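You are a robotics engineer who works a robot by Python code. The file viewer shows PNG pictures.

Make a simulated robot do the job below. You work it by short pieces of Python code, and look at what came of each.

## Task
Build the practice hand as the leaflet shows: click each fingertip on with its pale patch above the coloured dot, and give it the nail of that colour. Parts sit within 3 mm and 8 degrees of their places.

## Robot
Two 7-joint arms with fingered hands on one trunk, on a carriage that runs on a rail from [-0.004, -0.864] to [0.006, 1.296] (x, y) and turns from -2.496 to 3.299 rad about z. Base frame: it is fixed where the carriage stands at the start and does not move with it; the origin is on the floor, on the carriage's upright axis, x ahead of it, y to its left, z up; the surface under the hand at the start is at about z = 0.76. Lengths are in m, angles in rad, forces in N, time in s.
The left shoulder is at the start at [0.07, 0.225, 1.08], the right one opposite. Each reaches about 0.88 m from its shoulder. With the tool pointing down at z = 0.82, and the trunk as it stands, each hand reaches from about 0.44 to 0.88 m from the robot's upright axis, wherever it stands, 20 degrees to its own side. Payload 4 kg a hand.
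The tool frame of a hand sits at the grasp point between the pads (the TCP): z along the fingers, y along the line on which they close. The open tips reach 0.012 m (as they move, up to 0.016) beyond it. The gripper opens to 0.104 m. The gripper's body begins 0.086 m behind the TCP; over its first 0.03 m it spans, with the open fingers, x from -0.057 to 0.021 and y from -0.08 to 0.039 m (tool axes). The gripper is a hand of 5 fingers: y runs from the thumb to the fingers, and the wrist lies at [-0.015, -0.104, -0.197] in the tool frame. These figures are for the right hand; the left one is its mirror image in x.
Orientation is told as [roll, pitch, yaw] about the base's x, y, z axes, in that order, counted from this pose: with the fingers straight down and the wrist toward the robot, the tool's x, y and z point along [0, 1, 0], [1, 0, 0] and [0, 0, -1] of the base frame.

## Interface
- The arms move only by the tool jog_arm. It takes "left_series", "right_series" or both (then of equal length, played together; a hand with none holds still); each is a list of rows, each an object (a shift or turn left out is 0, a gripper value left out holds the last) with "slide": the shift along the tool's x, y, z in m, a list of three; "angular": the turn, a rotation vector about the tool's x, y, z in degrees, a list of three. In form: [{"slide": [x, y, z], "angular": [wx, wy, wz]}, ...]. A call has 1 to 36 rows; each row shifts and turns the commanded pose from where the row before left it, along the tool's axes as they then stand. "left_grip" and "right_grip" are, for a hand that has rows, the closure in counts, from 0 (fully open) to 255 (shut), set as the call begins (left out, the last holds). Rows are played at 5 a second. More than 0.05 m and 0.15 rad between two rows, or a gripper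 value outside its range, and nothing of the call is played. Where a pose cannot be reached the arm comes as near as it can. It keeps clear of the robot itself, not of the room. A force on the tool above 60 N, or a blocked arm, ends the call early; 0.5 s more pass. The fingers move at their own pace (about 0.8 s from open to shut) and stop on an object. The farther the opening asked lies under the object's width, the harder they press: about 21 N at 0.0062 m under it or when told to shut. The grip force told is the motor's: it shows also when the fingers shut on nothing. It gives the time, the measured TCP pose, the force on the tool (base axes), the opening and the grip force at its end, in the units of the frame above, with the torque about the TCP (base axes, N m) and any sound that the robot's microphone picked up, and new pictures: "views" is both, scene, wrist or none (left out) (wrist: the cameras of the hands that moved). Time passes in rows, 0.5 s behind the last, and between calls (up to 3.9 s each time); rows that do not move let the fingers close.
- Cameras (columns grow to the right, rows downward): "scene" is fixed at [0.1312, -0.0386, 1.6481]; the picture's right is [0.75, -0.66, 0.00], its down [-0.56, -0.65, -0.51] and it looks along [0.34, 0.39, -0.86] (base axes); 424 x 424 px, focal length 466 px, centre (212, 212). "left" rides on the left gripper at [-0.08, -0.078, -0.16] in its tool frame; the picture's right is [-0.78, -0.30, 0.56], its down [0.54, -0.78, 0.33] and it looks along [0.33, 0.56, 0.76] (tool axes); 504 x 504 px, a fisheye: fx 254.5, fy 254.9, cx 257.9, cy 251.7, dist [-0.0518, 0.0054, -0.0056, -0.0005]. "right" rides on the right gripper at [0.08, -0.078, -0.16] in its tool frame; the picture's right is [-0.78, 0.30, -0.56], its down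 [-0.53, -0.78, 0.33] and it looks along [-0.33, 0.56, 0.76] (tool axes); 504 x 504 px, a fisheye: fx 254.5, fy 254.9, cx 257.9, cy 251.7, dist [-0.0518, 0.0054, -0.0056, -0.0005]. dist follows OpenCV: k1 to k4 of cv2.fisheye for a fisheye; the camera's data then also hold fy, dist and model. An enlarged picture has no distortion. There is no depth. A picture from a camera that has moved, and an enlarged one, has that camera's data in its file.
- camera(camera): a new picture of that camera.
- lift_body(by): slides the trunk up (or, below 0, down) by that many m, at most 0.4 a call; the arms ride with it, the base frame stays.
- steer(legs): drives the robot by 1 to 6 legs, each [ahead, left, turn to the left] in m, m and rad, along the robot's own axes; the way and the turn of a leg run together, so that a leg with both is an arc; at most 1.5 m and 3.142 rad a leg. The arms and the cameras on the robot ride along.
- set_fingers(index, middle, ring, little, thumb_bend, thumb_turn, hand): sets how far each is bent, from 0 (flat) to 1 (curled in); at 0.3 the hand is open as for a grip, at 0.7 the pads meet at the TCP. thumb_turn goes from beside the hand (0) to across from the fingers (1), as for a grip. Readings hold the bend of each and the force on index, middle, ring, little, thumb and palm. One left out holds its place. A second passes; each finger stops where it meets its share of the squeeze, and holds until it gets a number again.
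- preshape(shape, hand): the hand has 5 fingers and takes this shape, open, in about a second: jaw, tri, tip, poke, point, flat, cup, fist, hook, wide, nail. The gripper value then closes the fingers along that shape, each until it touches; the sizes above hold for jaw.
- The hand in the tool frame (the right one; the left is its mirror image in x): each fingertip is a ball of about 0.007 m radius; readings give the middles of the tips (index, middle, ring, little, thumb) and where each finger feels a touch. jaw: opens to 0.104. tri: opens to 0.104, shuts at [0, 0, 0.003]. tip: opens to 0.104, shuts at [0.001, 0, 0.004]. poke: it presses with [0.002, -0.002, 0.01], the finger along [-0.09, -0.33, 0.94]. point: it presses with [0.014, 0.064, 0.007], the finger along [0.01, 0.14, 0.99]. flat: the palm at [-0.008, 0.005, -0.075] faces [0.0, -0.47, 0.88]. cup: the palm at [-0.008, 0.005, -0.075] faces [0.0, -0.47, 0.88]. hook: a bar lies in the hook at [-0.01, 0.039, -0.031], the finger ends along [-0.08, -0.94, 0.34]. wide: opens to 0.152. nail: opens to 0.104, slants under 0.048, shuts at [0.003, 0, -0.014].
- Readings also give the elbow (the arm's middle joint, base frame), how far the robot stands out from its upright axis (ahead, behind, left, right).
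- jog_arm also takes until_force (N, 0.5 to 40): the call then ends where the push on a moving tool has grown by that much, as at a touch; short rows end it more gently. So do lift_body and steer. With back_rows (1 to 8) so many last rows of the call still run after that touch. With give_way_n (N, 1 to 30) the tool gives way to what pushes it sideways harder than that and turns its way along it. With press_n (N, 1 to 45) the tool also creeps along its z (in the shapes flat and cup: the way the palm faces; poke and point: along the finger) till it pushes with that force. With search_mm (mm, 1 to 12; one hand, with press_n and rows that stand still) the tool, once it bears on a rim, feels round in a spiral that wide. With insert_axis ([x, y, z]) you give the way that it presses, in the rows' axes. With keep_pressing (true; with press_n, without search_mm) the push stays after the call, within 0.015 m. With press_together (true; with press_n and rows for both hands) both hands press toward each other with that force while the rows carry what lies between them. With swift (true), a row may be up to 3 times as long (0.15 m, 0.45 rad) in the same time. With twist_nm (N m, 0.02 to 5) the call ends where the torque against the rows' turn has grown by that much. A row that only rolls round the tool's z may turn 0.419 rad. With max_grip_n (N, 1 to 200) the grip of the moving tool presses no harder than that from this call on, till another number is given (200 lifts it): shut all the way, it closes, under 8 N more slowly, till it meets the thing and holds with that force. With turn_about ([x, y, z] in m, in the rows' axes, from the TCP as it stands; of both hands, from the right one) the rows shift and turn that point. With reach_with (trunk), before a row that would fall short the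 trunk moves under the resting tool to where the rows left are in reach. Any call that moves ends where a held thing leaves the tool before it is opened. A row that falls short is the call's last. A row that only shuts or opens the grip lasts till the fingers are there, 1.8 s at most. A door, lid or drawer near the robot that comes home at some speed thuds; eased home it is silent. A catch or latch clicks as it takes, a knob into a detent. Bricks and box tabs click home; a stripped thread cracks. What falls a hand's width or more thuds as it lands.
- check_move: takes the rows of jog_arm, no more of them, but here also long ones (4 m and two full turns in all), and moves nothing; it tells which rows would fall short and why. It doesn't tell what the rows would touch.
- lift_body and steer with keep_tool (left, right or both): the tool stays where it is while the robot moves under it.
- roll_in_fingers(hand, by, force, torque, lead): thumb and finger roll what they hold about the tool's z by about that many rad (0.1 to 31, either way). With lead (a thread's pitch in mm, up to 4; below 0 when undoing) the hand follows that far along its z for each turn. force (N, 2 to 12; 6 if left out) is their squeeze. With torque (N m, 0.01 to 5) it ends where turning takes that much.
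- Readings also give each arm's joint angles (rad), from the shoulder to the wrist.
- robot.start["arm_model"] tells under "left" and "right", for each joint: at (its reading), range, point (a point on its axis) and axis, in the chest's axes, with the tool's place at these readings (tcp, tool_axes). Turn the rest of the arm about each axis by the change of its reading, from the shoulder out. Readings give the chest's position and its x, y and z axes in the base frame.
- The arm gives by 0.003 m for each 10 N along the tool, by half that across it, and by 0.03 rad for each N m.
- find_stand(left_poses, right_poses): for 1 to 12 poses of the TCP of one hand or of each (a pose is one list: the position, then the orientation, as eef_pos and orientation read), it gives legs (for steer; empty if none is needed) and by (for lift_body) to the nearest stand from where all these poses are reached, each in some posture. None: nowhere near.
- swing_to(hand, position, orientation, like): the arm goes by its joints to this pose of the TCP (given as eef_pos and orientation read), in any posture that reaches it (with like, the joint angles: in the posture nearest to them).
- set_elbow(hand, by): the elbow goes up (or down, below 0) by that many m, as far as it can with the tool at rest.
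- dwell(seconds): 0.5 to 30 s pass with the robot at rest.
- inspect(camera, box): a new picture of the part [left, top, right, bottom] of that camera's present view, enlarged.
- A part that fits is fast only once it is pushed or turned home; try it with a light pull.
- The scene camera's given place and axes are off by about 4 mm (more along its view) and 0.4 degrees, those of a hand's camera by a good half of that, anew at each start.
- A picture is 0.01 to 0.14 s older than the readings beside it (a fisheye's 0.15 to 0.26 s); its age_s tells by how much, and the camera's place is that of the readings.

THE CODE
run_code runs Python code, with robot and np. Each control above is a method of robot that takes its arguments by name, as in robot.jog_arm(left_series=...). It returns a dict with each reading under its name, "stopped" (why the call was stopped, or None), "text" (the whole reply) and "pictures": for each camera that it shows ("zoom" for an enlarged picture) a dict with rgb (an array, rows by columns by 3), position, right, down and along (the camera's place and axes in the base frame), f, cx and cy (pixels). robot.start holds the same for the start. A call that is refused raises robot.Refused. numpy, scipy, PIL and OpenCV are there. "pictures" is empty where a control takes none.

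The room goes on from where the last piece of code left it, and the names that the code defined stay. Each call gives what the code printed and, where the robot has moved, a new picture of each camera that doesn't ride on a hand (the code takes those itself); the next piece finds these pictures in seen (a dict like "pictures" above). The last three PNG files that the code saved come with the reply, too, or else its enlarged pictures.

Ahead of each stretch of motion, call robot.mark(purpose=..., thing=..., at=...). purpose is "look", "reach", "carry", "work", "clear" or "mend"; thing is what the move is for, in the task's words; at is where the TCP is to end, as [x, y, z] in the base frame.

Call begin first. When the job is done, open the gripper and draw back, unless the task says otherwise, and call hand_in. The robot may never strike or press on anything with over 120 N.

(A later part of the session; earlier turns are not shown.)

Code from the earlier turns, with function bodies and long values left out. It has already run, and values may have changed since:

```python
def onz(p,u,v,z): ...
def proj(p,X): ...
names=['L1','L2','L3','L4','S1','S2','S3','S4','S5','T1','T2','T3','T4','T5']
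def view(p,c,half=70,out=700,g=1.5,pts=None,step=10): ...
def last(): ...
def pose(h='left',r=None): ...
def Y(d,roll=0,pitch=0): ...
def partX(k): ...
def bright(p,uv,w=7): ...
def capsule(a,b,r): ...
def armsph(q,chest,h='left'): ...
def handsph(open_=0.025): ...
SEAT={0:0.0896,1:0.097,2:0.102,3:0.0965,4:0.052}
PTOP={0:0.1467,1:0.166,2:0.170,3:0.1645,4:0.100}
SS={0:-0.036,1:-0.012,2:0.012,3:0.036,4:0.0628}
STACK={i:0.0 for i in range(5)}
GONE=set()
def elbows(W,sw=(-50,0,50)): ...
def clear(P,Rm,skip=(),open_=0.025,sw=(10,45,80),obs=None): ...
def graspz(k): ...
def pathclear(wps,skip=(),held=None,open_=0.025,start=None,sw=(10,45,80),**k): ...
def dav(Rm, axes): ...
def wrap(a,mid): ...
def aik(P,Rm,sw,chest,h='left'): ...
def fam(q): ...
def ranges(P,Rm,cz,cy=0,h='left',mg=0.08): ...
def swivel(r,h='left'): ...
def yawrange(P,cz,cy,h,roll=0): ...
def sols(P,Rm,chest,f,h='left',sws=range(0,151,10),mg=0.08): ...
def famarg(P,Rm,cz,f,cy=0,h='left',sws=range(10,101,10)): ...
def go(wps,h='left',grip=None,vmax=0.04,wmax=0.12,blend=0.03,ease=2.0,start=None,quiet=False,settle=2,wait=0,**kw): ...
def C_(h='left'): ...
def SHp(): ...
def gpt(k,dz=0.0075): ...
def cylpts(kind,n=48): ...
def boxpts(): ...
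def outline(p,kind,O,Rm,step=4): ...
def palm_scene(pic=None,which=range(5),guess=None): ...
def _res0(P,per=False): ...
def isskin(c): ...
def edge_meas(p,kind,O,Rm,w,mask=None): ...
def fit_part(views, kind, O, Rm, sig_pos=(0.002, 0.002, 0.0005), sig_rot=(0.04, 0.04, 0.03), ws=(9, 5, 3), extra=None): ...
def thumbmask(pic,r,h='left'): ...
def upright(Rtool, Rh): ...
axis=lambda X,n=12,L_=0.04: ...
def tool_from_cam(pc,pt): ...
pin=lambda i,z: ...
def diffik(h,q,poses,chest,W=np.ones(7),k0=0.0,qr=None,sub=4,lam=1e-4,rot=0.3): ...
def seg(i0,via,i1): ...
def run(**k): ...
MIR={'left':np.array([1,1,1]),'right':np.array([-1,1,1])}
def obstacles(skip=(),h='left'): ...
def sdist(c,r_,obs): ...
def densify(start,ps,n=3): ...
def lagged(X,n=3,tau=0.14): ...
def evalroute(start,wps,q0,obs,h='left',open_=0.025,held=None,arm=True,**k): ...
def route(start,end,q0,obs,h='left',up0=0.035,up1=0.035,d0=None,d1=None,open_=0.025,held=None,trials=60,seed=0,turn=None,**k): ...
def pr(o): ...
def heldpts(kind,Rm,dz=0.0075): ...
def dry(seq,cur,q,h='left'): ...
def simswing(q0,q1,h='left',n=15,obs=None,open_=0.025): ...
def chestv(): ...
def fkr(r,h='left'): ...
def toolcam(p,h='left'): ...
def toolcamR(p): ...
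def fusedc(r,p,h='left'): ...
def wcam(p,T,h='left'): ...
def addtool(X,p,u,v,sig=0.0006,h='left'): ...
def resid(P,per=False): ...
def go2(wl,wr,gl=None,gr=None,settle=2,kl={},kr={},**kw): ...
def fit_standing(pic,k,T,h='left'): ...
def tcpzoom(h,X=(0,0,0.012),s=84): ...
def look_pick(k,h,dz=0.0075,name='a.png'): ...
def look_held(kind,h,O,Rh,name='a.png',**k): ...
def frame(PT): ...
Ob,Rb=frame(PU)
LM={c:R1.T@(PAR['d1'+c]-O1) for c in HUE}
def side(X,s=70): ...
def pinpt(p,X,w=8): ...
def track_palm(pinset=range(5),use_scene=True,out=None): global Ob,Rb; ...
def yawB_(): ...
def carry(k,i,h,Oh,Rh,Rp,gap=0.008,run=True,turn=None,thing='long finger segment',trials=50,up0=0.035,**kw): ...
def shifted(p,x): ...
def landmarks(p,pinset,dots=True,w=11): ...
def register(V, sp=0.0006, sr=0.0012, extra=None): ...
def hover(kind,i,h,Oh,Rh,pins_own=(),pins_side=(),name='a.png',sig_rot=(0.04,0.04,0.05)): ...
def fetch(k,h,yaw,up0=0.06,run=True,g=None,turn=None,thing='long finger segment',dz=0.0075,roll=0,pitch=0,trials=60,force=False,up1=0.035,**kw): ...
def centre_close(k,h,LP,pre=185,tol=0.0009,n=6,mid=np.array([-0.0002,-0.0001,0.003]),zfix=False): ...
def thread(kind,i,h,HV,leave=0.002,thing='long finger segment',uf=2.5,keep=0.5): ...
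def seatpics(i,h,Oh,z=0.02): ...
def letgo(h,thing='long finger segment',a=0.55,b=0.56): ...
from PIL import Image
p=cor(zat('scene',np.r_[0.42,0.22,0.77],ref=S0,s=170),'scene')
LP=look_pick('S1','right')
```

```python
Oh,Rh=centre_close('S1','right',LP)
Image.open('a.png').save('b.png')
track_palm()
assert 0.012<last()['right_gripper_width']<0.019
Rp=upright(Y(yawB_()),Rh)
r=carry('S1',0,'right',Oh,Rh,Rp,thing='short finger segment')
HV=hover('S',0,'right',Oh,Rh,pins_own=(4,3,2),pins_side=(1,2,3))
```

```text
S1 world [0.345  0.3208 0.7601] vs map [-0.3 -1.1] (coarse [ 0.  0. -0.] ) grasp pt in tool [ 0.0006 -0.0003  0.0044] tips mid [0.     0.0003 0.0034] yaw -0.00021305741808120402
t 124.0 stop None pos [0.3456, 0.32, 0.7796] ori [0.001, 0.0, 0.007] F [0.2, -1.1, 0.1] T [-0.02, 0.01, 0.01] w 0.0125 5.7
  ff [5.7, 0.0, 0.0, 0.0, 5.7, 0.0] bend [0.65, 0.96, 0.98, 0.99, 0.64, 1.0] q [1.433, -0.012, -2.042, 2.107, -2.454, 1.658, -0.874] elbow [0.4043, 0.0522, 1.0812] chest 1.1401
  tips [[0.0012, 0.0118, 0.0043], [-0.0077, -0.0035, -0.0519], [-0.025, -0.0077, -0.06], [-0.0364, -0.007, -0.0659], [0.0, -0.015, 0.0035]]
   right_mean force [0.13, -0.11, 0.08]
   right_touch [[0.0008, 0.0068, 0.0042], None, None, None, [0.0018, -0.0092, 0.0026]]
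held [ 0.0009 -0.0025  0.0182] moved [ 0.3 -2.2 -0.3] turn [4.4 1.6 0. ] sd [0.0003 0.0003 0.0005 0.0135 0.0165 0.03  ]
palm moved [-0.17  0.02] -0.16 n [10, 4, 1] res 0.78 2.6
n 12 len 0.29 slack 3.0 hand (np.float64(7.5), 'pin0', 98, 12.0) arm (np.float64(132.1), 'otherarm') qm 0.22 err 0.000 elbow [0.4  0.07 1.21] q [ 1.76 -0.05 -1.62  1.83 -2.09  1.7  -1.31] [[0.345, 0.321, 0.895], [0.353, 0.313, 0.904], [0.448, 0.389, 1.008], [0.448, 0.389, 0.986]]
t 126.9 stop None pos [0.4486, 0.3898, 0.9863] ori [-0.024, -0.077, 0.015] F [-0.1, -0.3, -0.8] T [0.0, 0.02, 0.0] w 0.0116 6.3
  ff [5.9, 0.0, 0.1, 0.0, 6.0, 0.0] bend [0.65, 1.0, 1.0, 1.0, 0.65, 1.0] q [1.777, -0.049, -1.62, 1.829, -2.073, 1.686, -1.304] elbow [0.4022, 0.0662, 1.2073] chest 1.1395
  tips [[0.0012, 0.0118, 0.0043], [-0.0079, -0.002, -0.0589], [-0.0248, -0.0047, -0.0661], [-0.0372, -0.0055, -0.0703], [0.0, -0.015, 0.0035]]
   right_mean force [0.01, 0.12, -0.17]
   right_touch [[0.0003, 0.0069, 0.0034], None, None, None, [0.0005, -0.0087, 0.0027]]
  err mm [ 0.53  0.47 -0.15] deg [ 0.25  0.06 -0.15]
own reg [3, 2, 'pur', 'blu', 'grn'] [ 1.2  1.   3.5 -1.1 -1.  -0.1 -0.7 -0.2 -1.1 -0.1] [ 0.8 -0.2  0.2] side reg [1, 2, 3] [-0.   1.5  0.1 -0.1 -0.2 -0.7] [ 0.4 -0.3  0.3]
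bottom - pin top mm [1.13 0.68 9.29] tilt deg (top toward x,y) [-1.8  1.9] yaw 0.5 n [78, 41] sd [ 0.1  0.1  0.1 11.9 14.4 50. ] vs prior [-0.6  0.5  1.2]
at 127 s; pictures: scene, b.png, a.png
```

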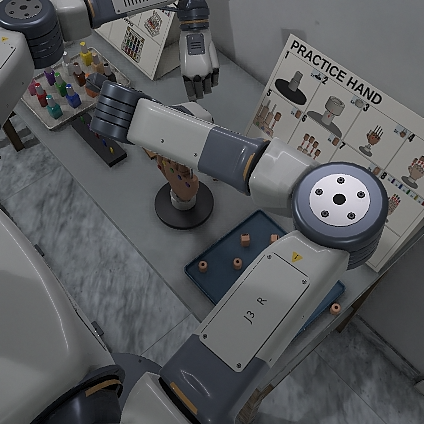

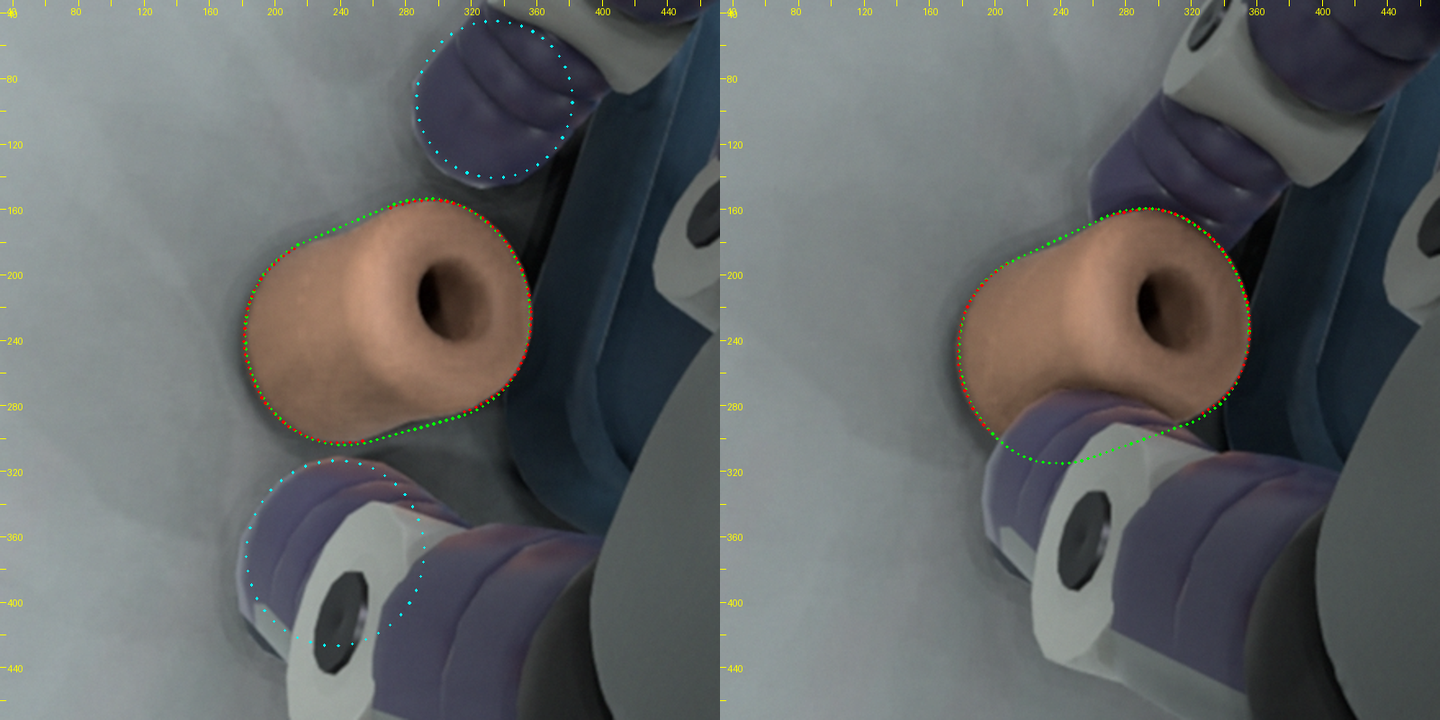

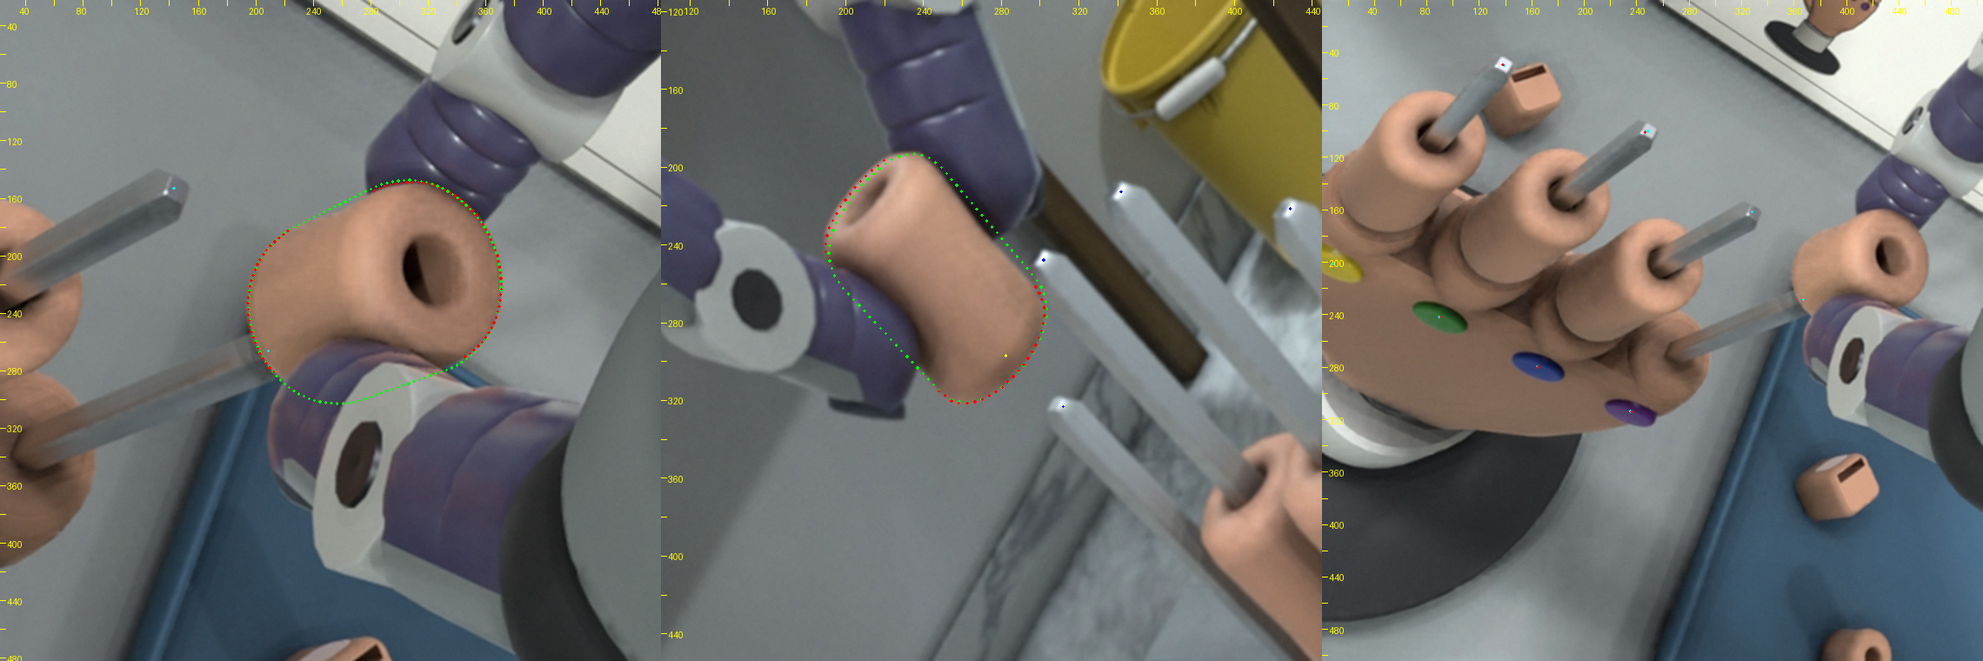

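```python
Cc=C_('right');c0,r0=handsph(0.015);c0=c0*MIR['right'];ob=obstacles(('pin0',),'right')
for z in (0.96,0.94,0.93,0.925): print(z,sdist(np.r_[Cc[0][:2],z]+c0@Cc[1].T,r0,ob))
HV['d'][:2]+=[-0.0002,0.0002]
r=thread('S',0,'right',HV,leave=0.003,thing='short finger segment')
seatpics(0,'right',Oh,0.012)
```

```text
0.96 (np.float64(0.01455831495037794), 'fing1', np.int64(46))
0.94 (np.float64(0.009330742883401135), 'fing1', np.int64(61))
0.93 (np.float64(0.009528551480999245), 'fing1', np.int64(61))
0.925 (np.float64(0.009323887570311154), 'fing1', np.int64(61))
t 130.4 stop None pos [0.4467, 0.3888, 0.9237] ori [-0.024, -0.077, 0.015] F [0.1, -0.6, -0.1] T [-0.01, 0.01, 0.01] w 0.01 5.9
  ff [6.1, 0.1, 0.0, 0.0, 6.3, 0.0] bend [0.65, 1.0, 1.0, 1.0, 0.66, 1.0] q [1.585, -0.051, -1.663, 1.84, -2.265, 1.714, -1.292] elbow [0.41, 0.0668, 1.1434] chest 1.1415
  tips [[0.0012, 0.0118, 0.0043], [-0.0079, -0.002, -0.0589], [-0.0248, -0.0047, -0.0661], [-0.0372, -0.0055, -0.0703], [0.0011, -0.0136, 0.0033]]
   right_touch [[0.0011, 0.0083, 0.0038], None, None, None, [0.0023, -0.0094, 0.0027]]
  err mm [-0.71  0.11 -0.25] deg [ 0.25  0.06 -0.15]
seat tcp z 0.921 above seat mm 2.7
at 130 s; pictures: scene, a.png
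```

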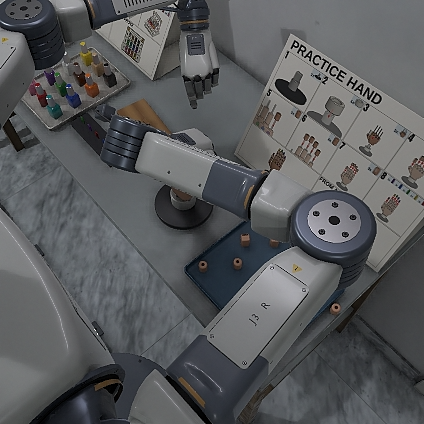

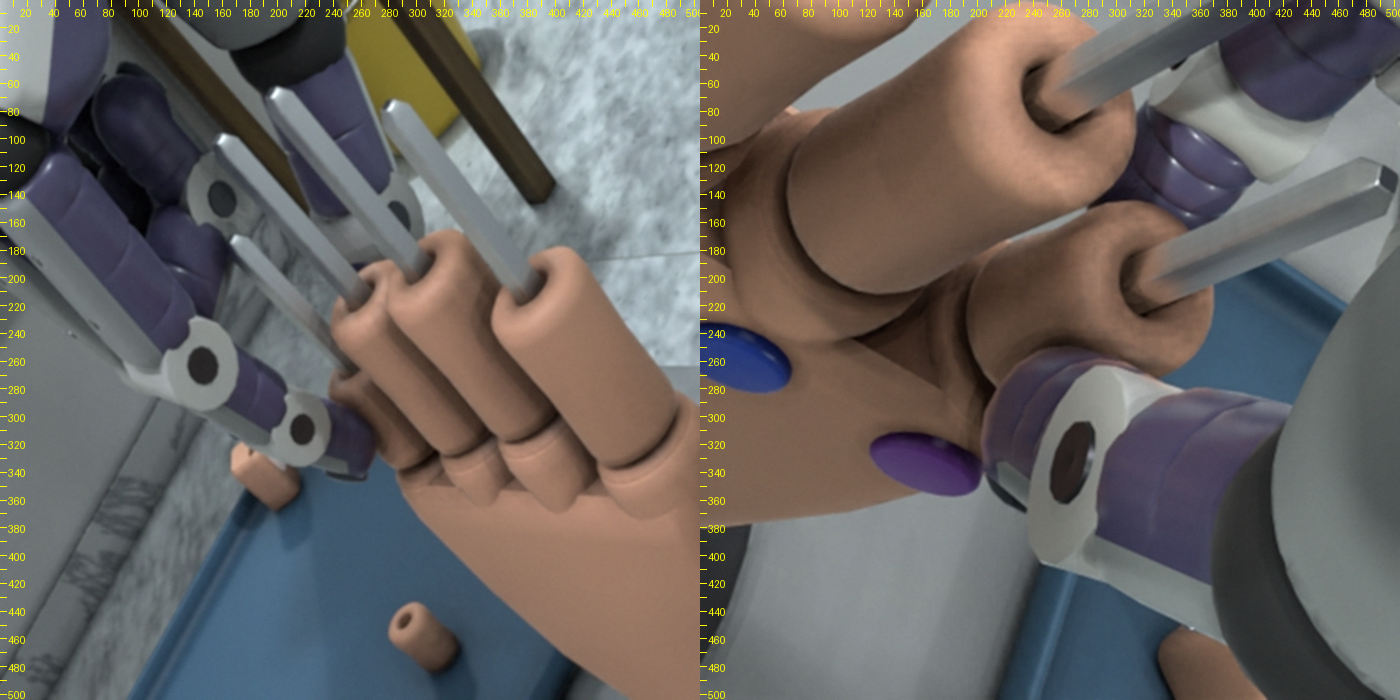

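```python
r=letgo('right','short finger segment',0.57,0.58);STACK[0]=0.0216
ps=side(Ob+Rb@np.array([0,SS[0],SEAT[0]+0.02]),90);view(ps,(252,252),252,600).save('b.png')
r=fetch('S2','right',-10,up0=0.06,thing='short finger segment')
LP=look_pick('S2','right')
```

```text
n 11 len 0.29 slack -2.9 hand (np.float64(13.3), 'pin0', 45, 3.0) arm (np.float64(128.7), 'otherarm') qm 0.20 err 0.000 elbow [ 0.4  -0.    1.06] q [ 1.34  0.15 -1.94  2.12 -2.49  1.76 -0.9 ] [[0.447, 0.389, 0.984], [0.411, 0.331, 0.879], [0.375, 0.278, 0.818], [0.375, 0.278, 0.783]]
t 134.4 stop None pos [0.3764, 0.277, 0.7819] ori [-0.003, 0.0, -0.173] F [-0.2, -0.2, 0.1] T [-0.02, 0.01, 0.0] w 0.0352 0.1
  ff [0.1, 0.0, 0.1, 0.0, 0.0, 0.0] bend [0.56, 1.0, 1.0, 1.0, 0.58, 1.0] q [1.405, 0.122, -1.998, 2.115, -2.445, 1.716, -0.85] elbow [0.403, 0.0057, 1.0791] chest 1.1413
  tips [[0.0056, 0.0249, 0.004], [-0.0079, -0.002, -0.0589], [-0.0248, -0.0047, -0.0661], [-0.0372, -0.0055, -0.0703], [-0.0017, -0.0252, 0.0036]]
   right_mean force [0.0, -0.07, 0.35]
  err mm [ 1.05 -1.04 -0.6 ] deg [-0.17  0.03  0.09]
S2 world [0.3748 0.2778 0.7643] vs map [-0.3 -0.7] (coarse [ 0.3 -0.1  0. ] ) grasp pt in tool [-0.0002 -0.0017  0.0033] tips mid [ 0.0019 -0.0002  0.0038] yaw -4.0224740426956455e-05
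at 134 s; pictures: scene, b.png, a.png
```

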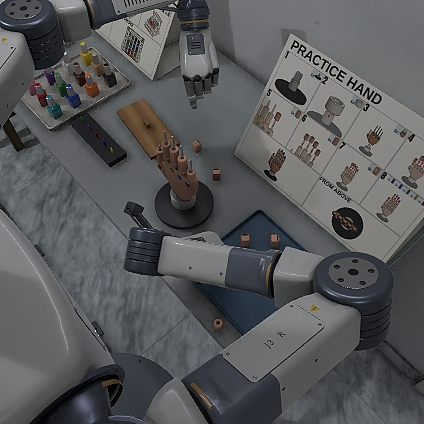

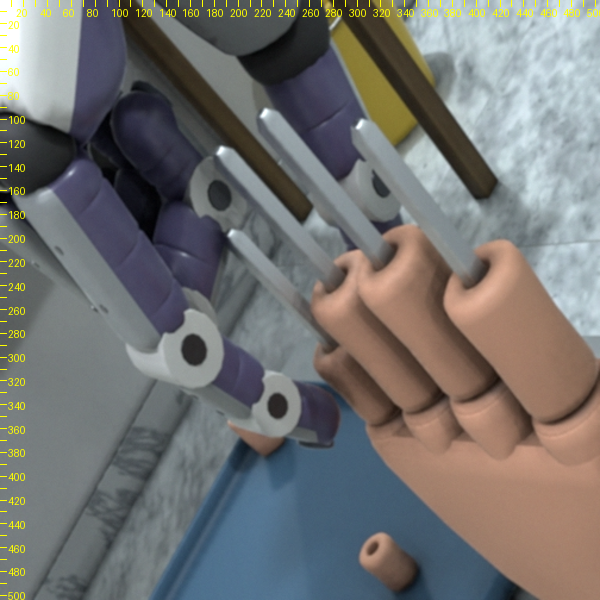

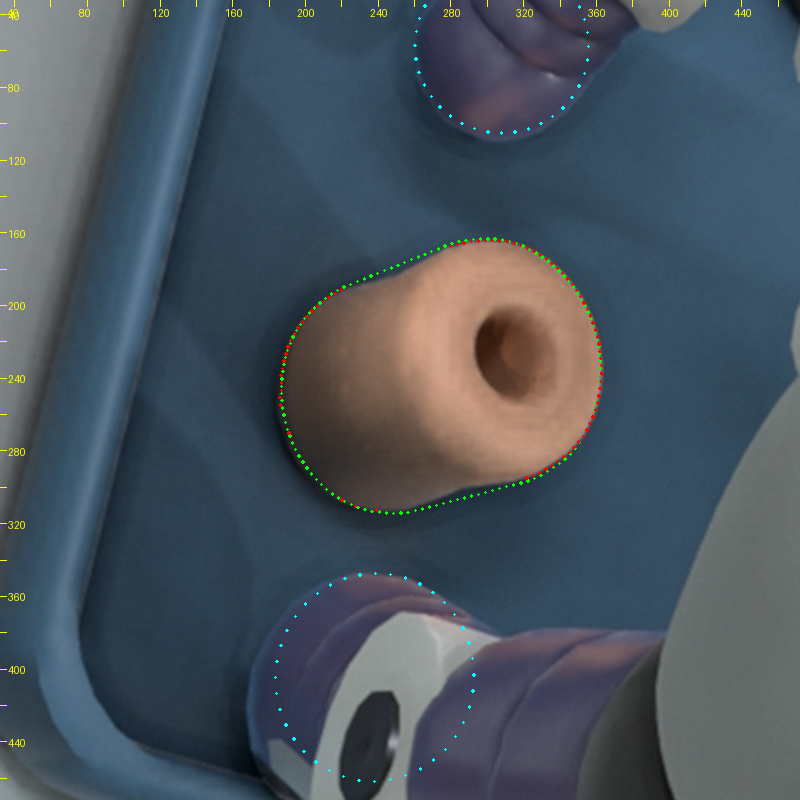

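```python
MID=np.array([0.0003,-0.0012,0.003])
Oh,Rh=centre_close('S2','right',LP,tol=0.0013,mid=MID)
Image.open('a.png').save('b.png')
track_palm()
assert 0.009<last()['right_gripper_width']<0.019
Rp=upright(Y(yawB_()),Rh)
r=carry('S2',3,'right',Oh,Rh,Rp,thing='short finger segment')
HV=hover('S',3,'right',Oh,Rh,pins_own=(4,),pins_side=(0,1,2,4))
```

```text
t 135.1 stop None pos [0.3764, 0.2772, 0.7823] ori [-0.003, 0.0, -0.173] F [0.9, -0.1, 0.0] T [-0.02, 0.02, 0.03] w 0.0182 0.0
  ff [0.1, 0.0, 0.1, 0.1, 0.0, 0.0] bend [0.59, 0.93, 0.95, 0.96, 0.65, 1.0] q [1.405, 0.122, -1.997, 2.115, -2.443, 1.716, -0.85] elbow [0.403, 0.0057, 1.0791] chest 1.1413
  tips [[0.0001, 0.019, 0.0041], [-0.0092, -0.0033, -0.0473], [-0.0256, -0.0079, -0.0561], [-0.0363, -0.0075, -0.0622], [0.0002, -0.0159, 0.0028]]
   right_mean force [-0.07, -0.21, -0.13]
held [-0.0001 -0.0013  0.0174] moved [ 0.1  0.4 -0. ] turn [ 1.7  0.  -0. ] sd [0.0002 0.0003 0.0005 0.014  0.0142 0.03  ]
palm moved [-0.19  0.32] -0.44 n [10, 4, 1] res 0.66 2.4
n 16 len 0.41 slack 3.0 hand (np.float64(7.5), 'pin3', 98, 16.0) arm (np.float64(89.7), 'otherarm') qm 0.16 err 0.000 elbow [0.39 0.13 1.21] q [ 1.77 -0.24 -1.56  1.56 -2.04  1.68 -1.38] [[0.375, 0.278, 0.856], [0.404, 0.309, 0.956], [0.447, 0.462, 1.056], [0.447, 0.462, 1.004]]
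t 139.0 stop None pos [0.446, 0.461, 1.0026] ori [0.001, -0.03, 0.004] F [0.2, -0.2, -0.4] T [0.03, 0.02, -0.01] w 0.0098 6.1
  ff [6.3, 0.1, 0.0, 0.0, 6.2, 0.0] bend [0.63, 1.0, 1.0, 1.0, 0.67, 1.0] q [1.84, -0.239, -1.613, 1.567, -1.967, 1.618, -1.342] elbow [0.3819, 0.1313, 1.2269] chest 1.1383
  tips [[0.001, 0.0148, 0.0044], [-0.0101, -0.0024, -0.0588], [-0.025, -0.0051, -0.0651], [-0.0363, -0.0057, -0.07], [0.0004, -0.0113, 0.0035]]
   right_mean force [0.19, -0.45, -0.13]
   right_touch [[0.0025, 0.0099, 0.0042], None, None, None, [-0.0011, -0.0067, 0.0036]]
  err mm [-0.59 -0.78 -1.13] deg [ 0.26 -0.03 -0.29]
own reg [4, 'pur', 'blu', 'grn', 'yel', 'red'] [ 0.2  2.  -0.9 -0.7 -0.3 -0.4 -0.4 -0.6  0.3  0.3  2.1 -0.3] [ 0.8 -0.2 -0.4] side reg [0, 1] [ 0.7  0.2 -0.8 -0.1] [ 0.3 -0.1  0.1]
bottom - pin top mm [0.61 0.87 7.49] tilt deg (top toward x,y) [0.8 0.3] yaw 10.3 n [73, 44] sd [ 0.1  0.1  0.1 13.2 16.3 50. ] vs prior [0.5 1.2 1.6]
at 139 s; pictures: scene, b.png, a.png
```

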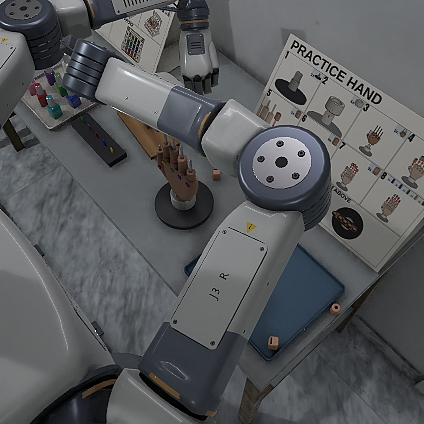

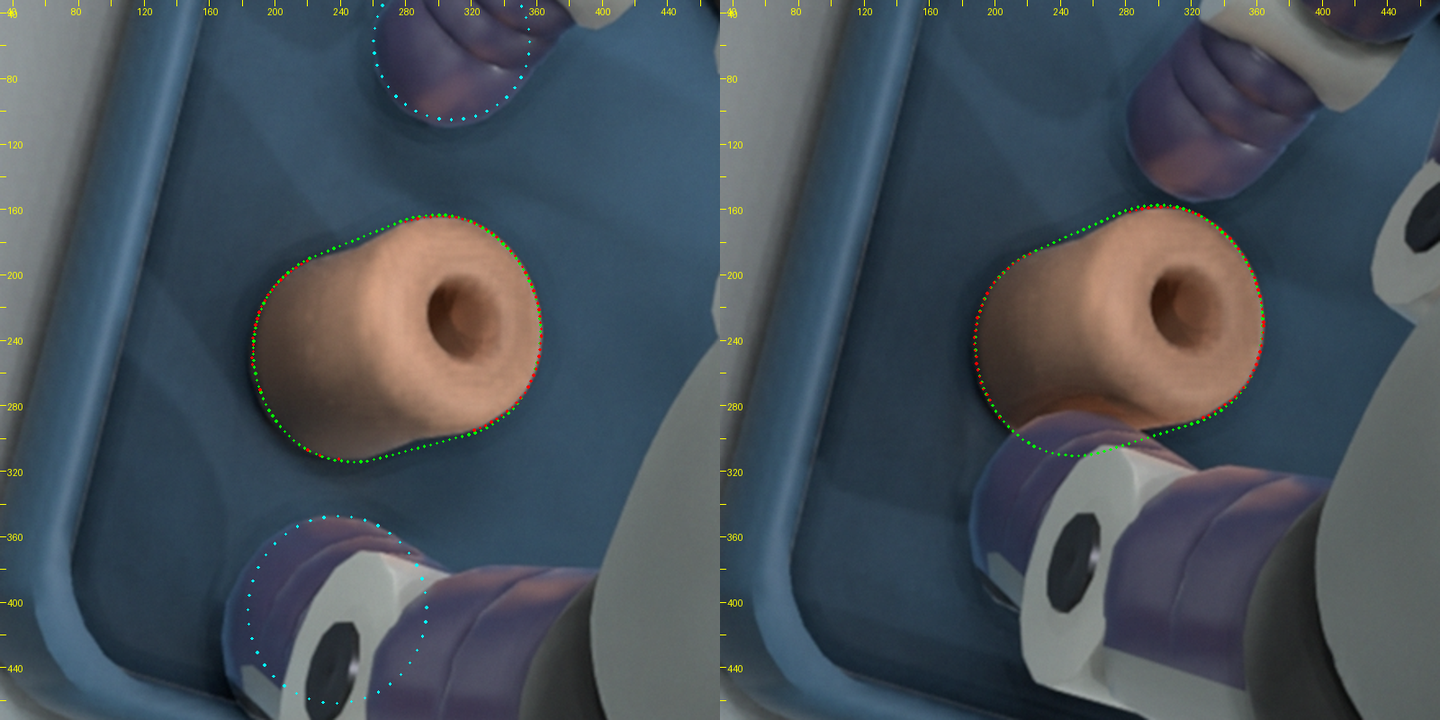

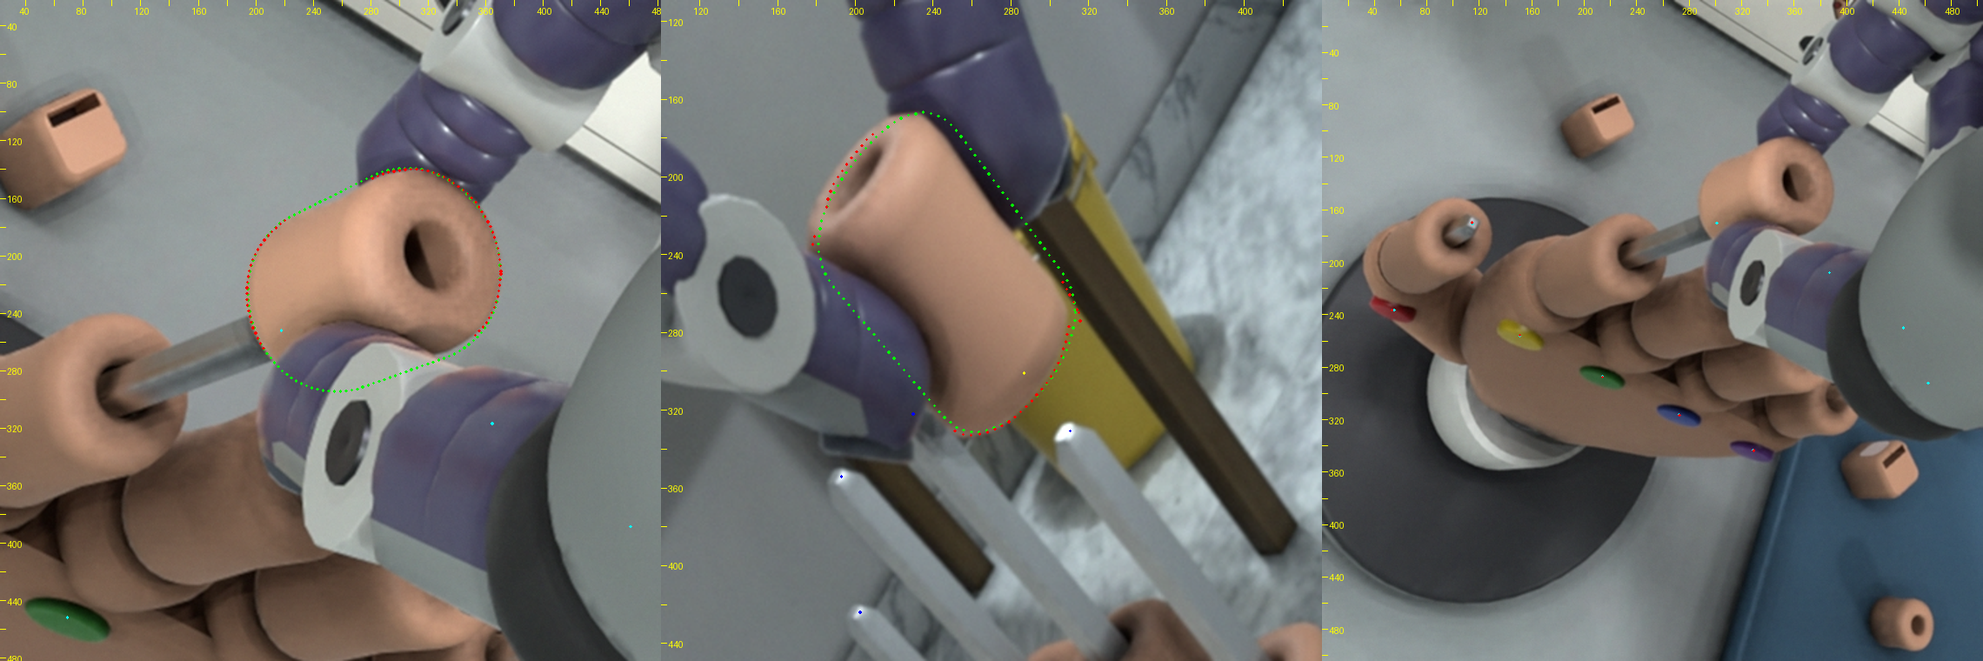

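```python
r=thread('S',3,'right',HV,leave=0.001,thing='short finger segment')
seatpics(3,'right',Oh,0.012)
```

```text
t 140.4 stop stopped in row 4 (right hand): the force on the tool changed by as much as was asked; the commanded pose now lies on the row's line, as far along as the tool got pos [0.4462, 0.4601, 0.9928] ori [0.001, -0.03, 0.004] F [-0.6, -0.1, 0.0] T [0.02, -0.01, 0.0] w 0.0103 5.7
  ff [6.7, 0.0, 0.0, 0.1, 6.8, 0.1] bend [0.63, 1.0, 1.0, 1.0, 0.66, 1.0] q [1.827, -0.237, -1.632, 1.576, -1.977, 1.607, -1.33] elbow [0.386, 0.13, 1.2208] chest 1.1383
  tips [[0.001, 0.0148, 0.0044], [-0.0101, -0.0024, -0.0588], [-0.025, -0.0051, -0.0651], [-0.0363, -0.0057, -0.07], [0.0004, -0.0113, 0.0035]]
   right_touch [[0.0024, 0.0095, 0.0043], None, None, None, [0.0003, -0.0064, 0.0037]]
  err mm [ 0.52 -0.41 28.66] deg [ 0.26 -0.03 -0.29]
seat tcp z 0.9631 above seat mm 29.7
at 140 s; pictures: scene, a.png
```

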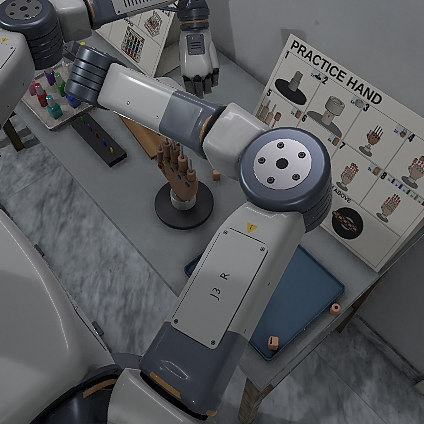

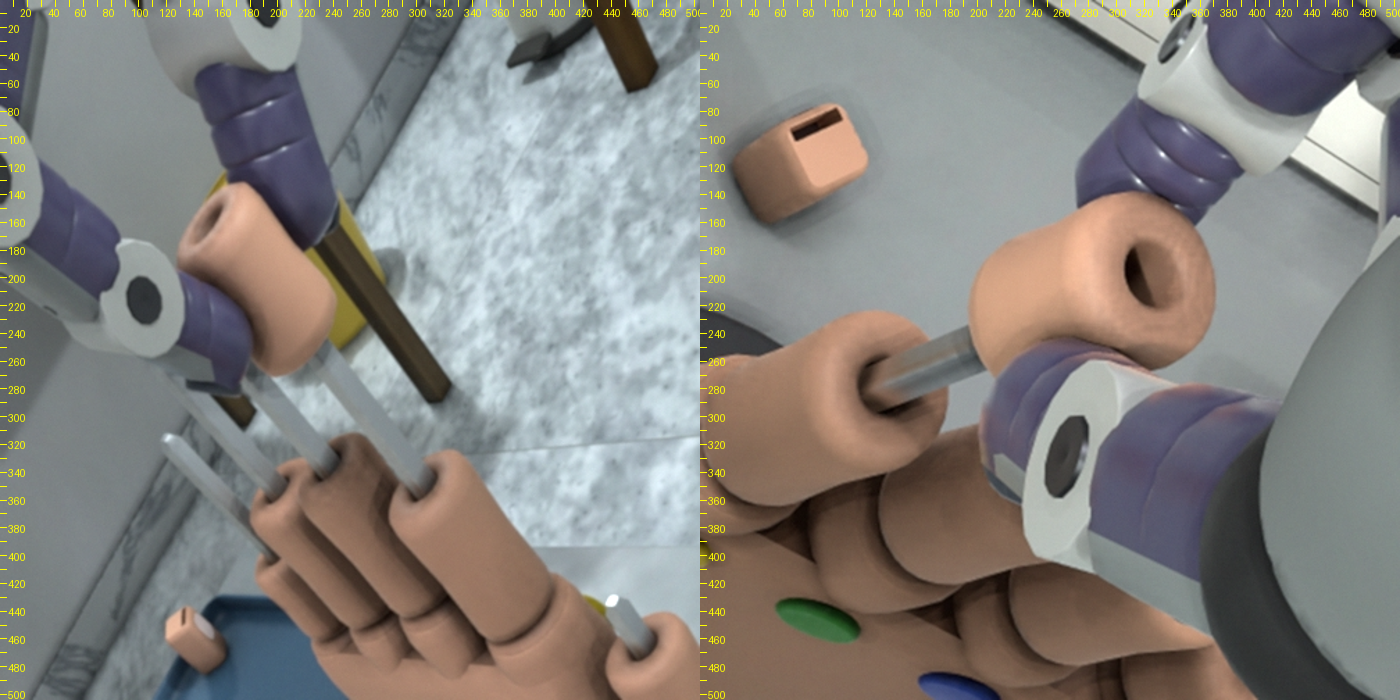

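```python
Oh,Rh=HV['Oh'],HV['Rh']
HV=hover('S',3,'right',Oh,Rh,pins_own=(4,),pins_side=(0,4),sig_rot=(0.08,0.08,0.05))
print(HV['Oh'],Oh)
```

```text
own reg [4, 'pur', 'blu', 'grn', 'yel', 'red'] [-1.1  6.1 -0.5 -3.1  0.3 -1.6  0.3 -0.9  0.8  0.9  2.9  0.5] [ 0.5  0.1 -0.3] side reg [0] [-0.   0.2] [ 0.5 -0.1 -0.3]
bottom - pin top mm [ 0.74  0.19 -1.96] tilt deg (top toward x,y) [ 2.9 -0.6] yaw 10.3 n [74, 43] sd [ 0.1  0.1  0.1 14.4 17.4 50. ] vs prior [ 0.   0.1 -0.2]
[ 0.0012 -0.0007  0.016 ] [ 0.0011 -0.0007  0.0158]
at 140 s; pictures: a.png
```

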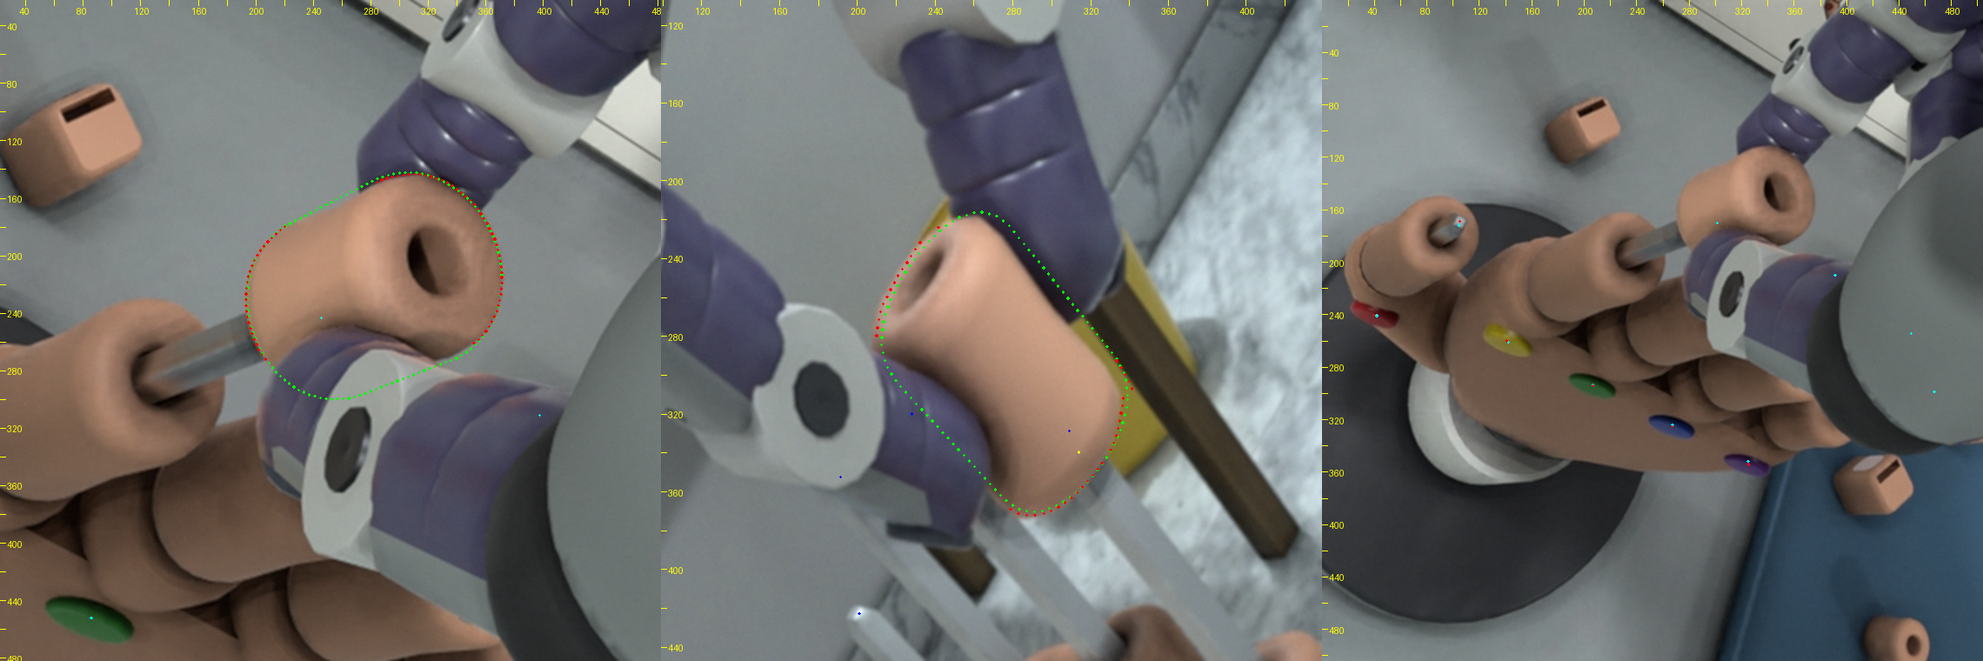

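```python
ps=side(Ob+Rb@LM[2]+[0,0,-0.012],90)
lines=lambda p:[(proj(p,np.array([Ob+Rb@LM[i]-[0,0,z] for z in np.linspace(0,PTOP[i]-SEAT[i]-STACK[i],12)])),'red') for i in range(5)]
view(ps,(252,252),252,1200,pts=lines(ps)).save('a.png')
print(Ob,yawB_())
```

```text
[0.4462 0.4258 0.8125] 0.5279716855214585
at 140 s; pictures: a.png
```

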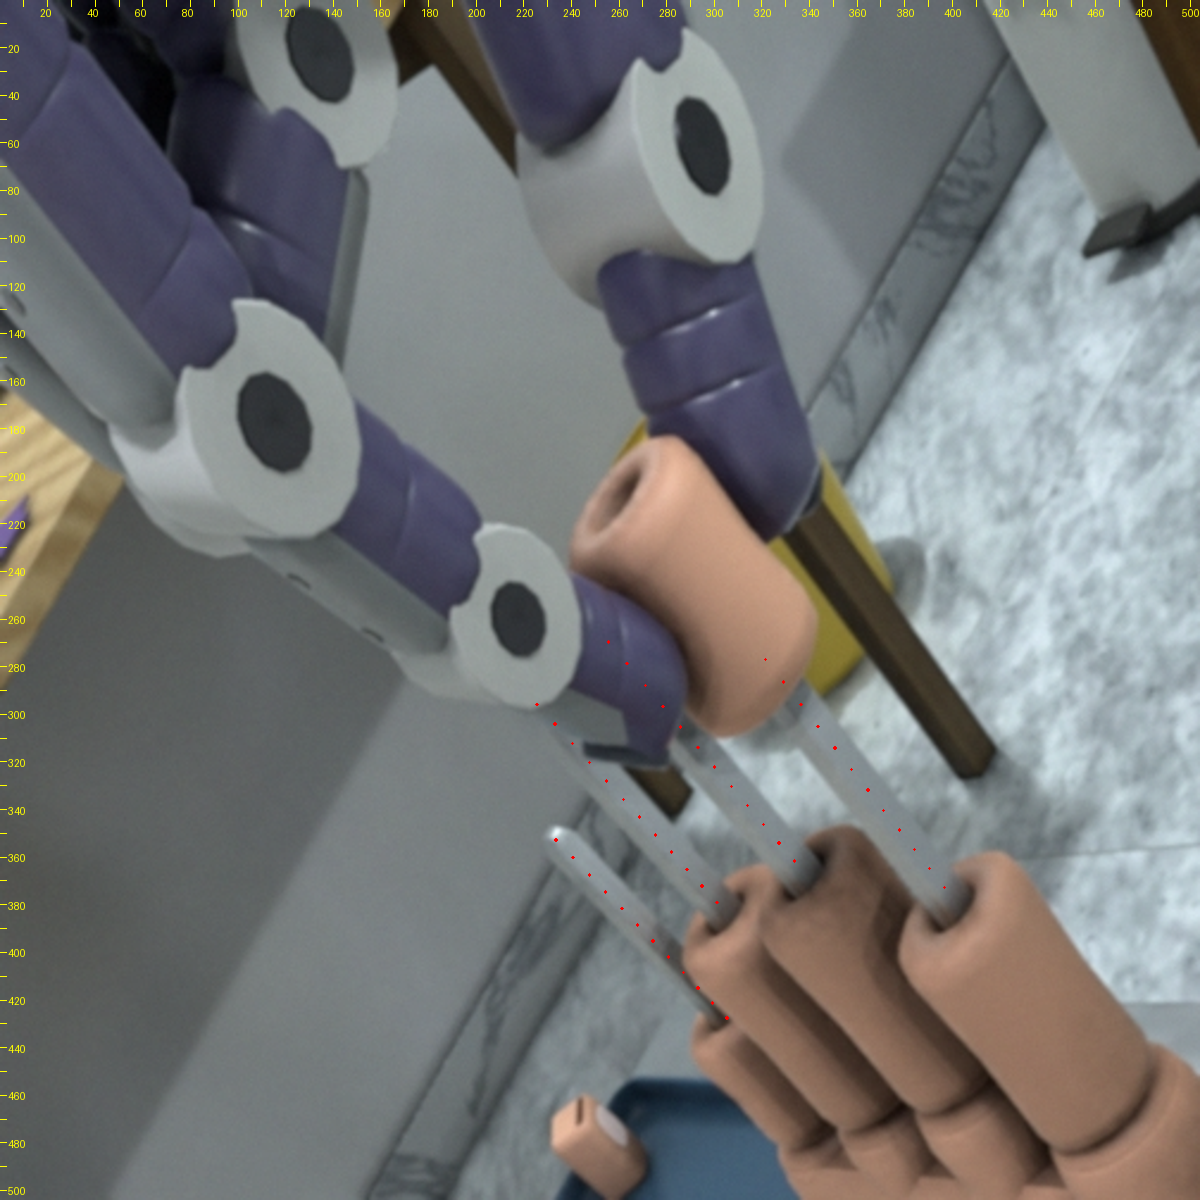

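```python
Cc=C_('right');Pm=pose('right')[0];print(Cc[0],Pm)
P1=Cc[0]+[-0.0009,0.0004,-0.001];P2=np.r_[P1[:2],0.9631+0.001]
r=go([(P1,Cc[1]),(P2,Cc[1])],'right',vmax=0.003,blend=0,ease=0.01,settle=1,until_force=3.5)
seatpics(3,'right',Oh,0.012)
```

```text
[0.4459 0.4609 0.9944] [0.4462 0.4601 0.9928]
t 143.1 stop None pos [0.4447, 0.46, 0.9635] ori [0.002, -0.03, 0.004] F [0.4, 0.6, -0.2] T [0.0, 0.01, -0.02] w 0.0082 6.6
  ff [6.2, 0.0, 0.0, 0.0, 6.1, 0.1] bend [0.63, 1.0, 1.0, 1.0, 0.68, 1.0] q [1.737, -0.241, -1.641, 1.587, -2.065, 1.627, -1.316] elbow [0.3948, 0.1315, 1.189] chest 1.1375
  tips [[-0.0001, 0.0139, 0.0048], [-0.0101, -0.0024, -0.0588], [-0.0248, -0.005, -0.0658], [-0.0363, -0.0057, -0.07], [-0.0002, -0.0134, 0.0039]]
   right_touch [[0.0008, 0.0097, 0.0038], None, None, None, [-0.0015, -0.0071, 0.0031]]
  err mm [-0.26 -1.25 -0.6 ] deg [ 0.17 -0.05 -0.34]
at 143 s; pictures: scene, a.png
```

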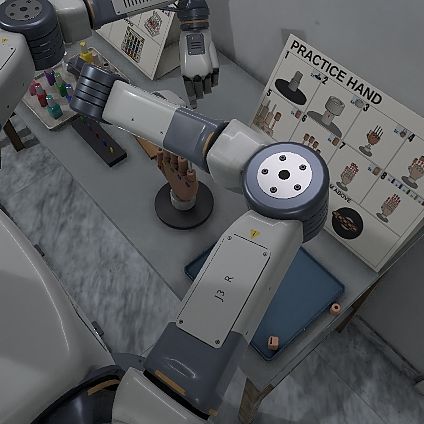

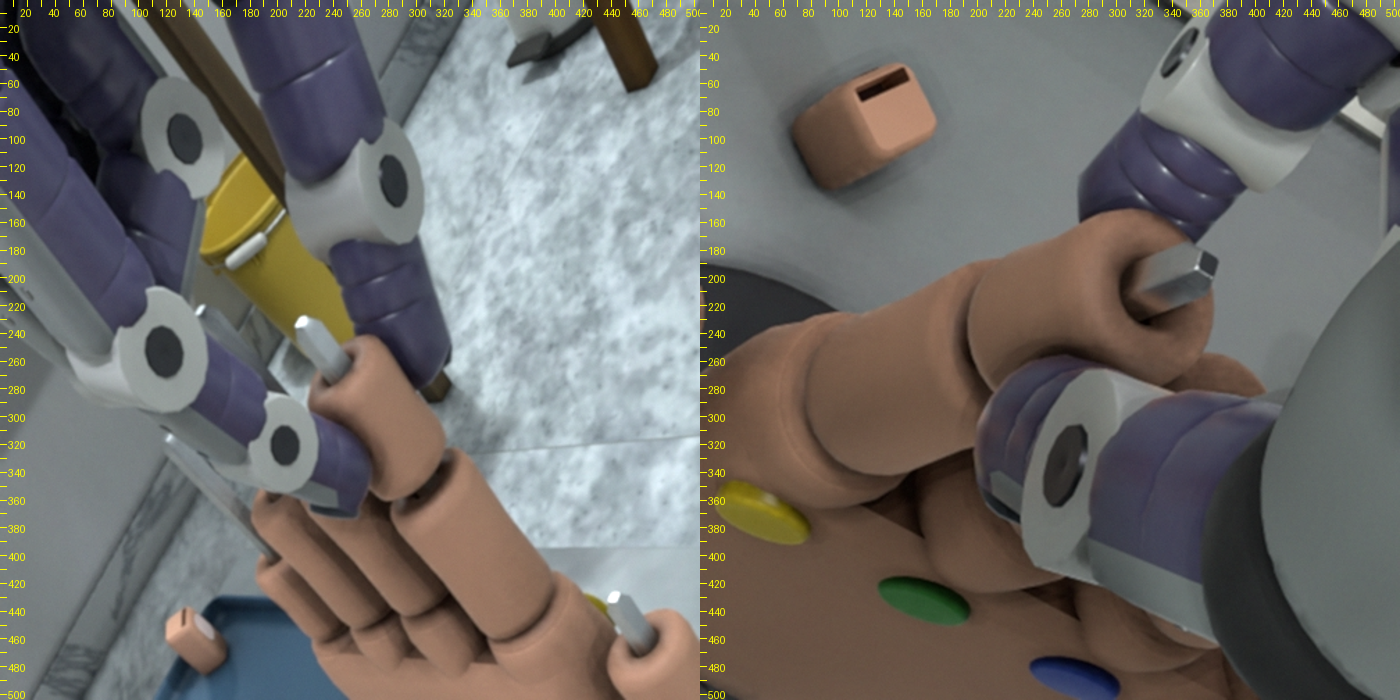

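```python
Cc=C_('right');c0,r0=handsph(0.025);c0=c0*MIR['right'];print(sdist(Cc[0]+c0@Cc[1].T,r0,obstacles((),'right')))
STACK[3]+=0.0216
w=fetch('S3','right',-20,up0=0.045,run=False)
```

```text
(np.float64(0.013347511824941396), 'pin3', np.int64(60))
n 14 len 0.42 slack 0.7 hand (np.float64(22.7), 'pin1', 60, 5.5) arm (np.float64(81.1), 'otherarm') qm 0.16 err 0.000 elbow [ 0.4  -0.04  1.09] q [ 1.43  0.25 -1.98  2.04 -2.4   1.66 -0.86] [[0.445, 0.461, 1.036], [0.446, 0.294, 0.936], [0.432, 0.236, 0.818], [0.432, 0.236, 0.783]]
at 143 s; pictures: none, as the robot has not moved
```

```python
r=fetch('S3','right',-20,up0=0.045,g=168,wait=2,thing='short finger segment')
LP=look_pick('S3','right')
ps=side(Ob+Rb@LM[2]+[0,0,-0.03],110);view(ps,(252,252),252,1000,pts=lines(ps)).save('b.png')
```

```text
n 14 len 0.42 slack 0.7 hand (np.float64(22.7), 'pin1', 60, 5.5) arm (np.float64(81.1), 'otherarm') qm 0.16 err 0.000 elbow [ 0.4  -0.04  1.09] q [ 1.43  0.25 -1.98  2.04 -2.4   1.66 -0.86] [[0.445, 0.461, 1.036], [0.446, 0.294, 0.936], [0.432, 0.236, 0.818], [0.432, 0.236, 0.783]]
t 147.6 stop None pos [0.4306, 0.2332, 0.782] ori [0.0, -0.002, -0.347] F [-0.9, 0.2, 0.0] T [0.02, 0.0, 0.02] w 0.0348 0.1
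  ff [0.0, 0.1, 0.0, 0.1, 0.0, 0.0] bend [0.55, 0.93, 0.95, 0.96, 0.56, 1.0] q [1.496, 0.227, -2.037, 2.049, -2.367, 1.618, -0.81] elbow [0.4024, -0.0297, 1.1065] chest 1.1397
  tips [[0.0004, 0.0244, 0.0039], [-0.009, -0.0035, -0.0469], [-0.0248, -0.0061, -0.0556], [-0.0363, -0.0079, -0.0616], [0.0, -0.026, 0.0031]]
   right_mean force [0.23, 0.43, -0.19]
  err mm [-1.5  -2.62 -0.5 ] deg [-0.04 -0.11  0.12]
S3 world [0.4314 0.236  0.7643] vs map [-0.6 -0.3] (coarse [ 0.3 -0.1  0. ] ) grasp pt in tool [ 0.0021 -0.001   0.0035] tips mid [ 0.0002 -0.0008  0.0035] yaw 3.561872509800291e-05
at 148 s; pictures: scene, a.png, b.png
```

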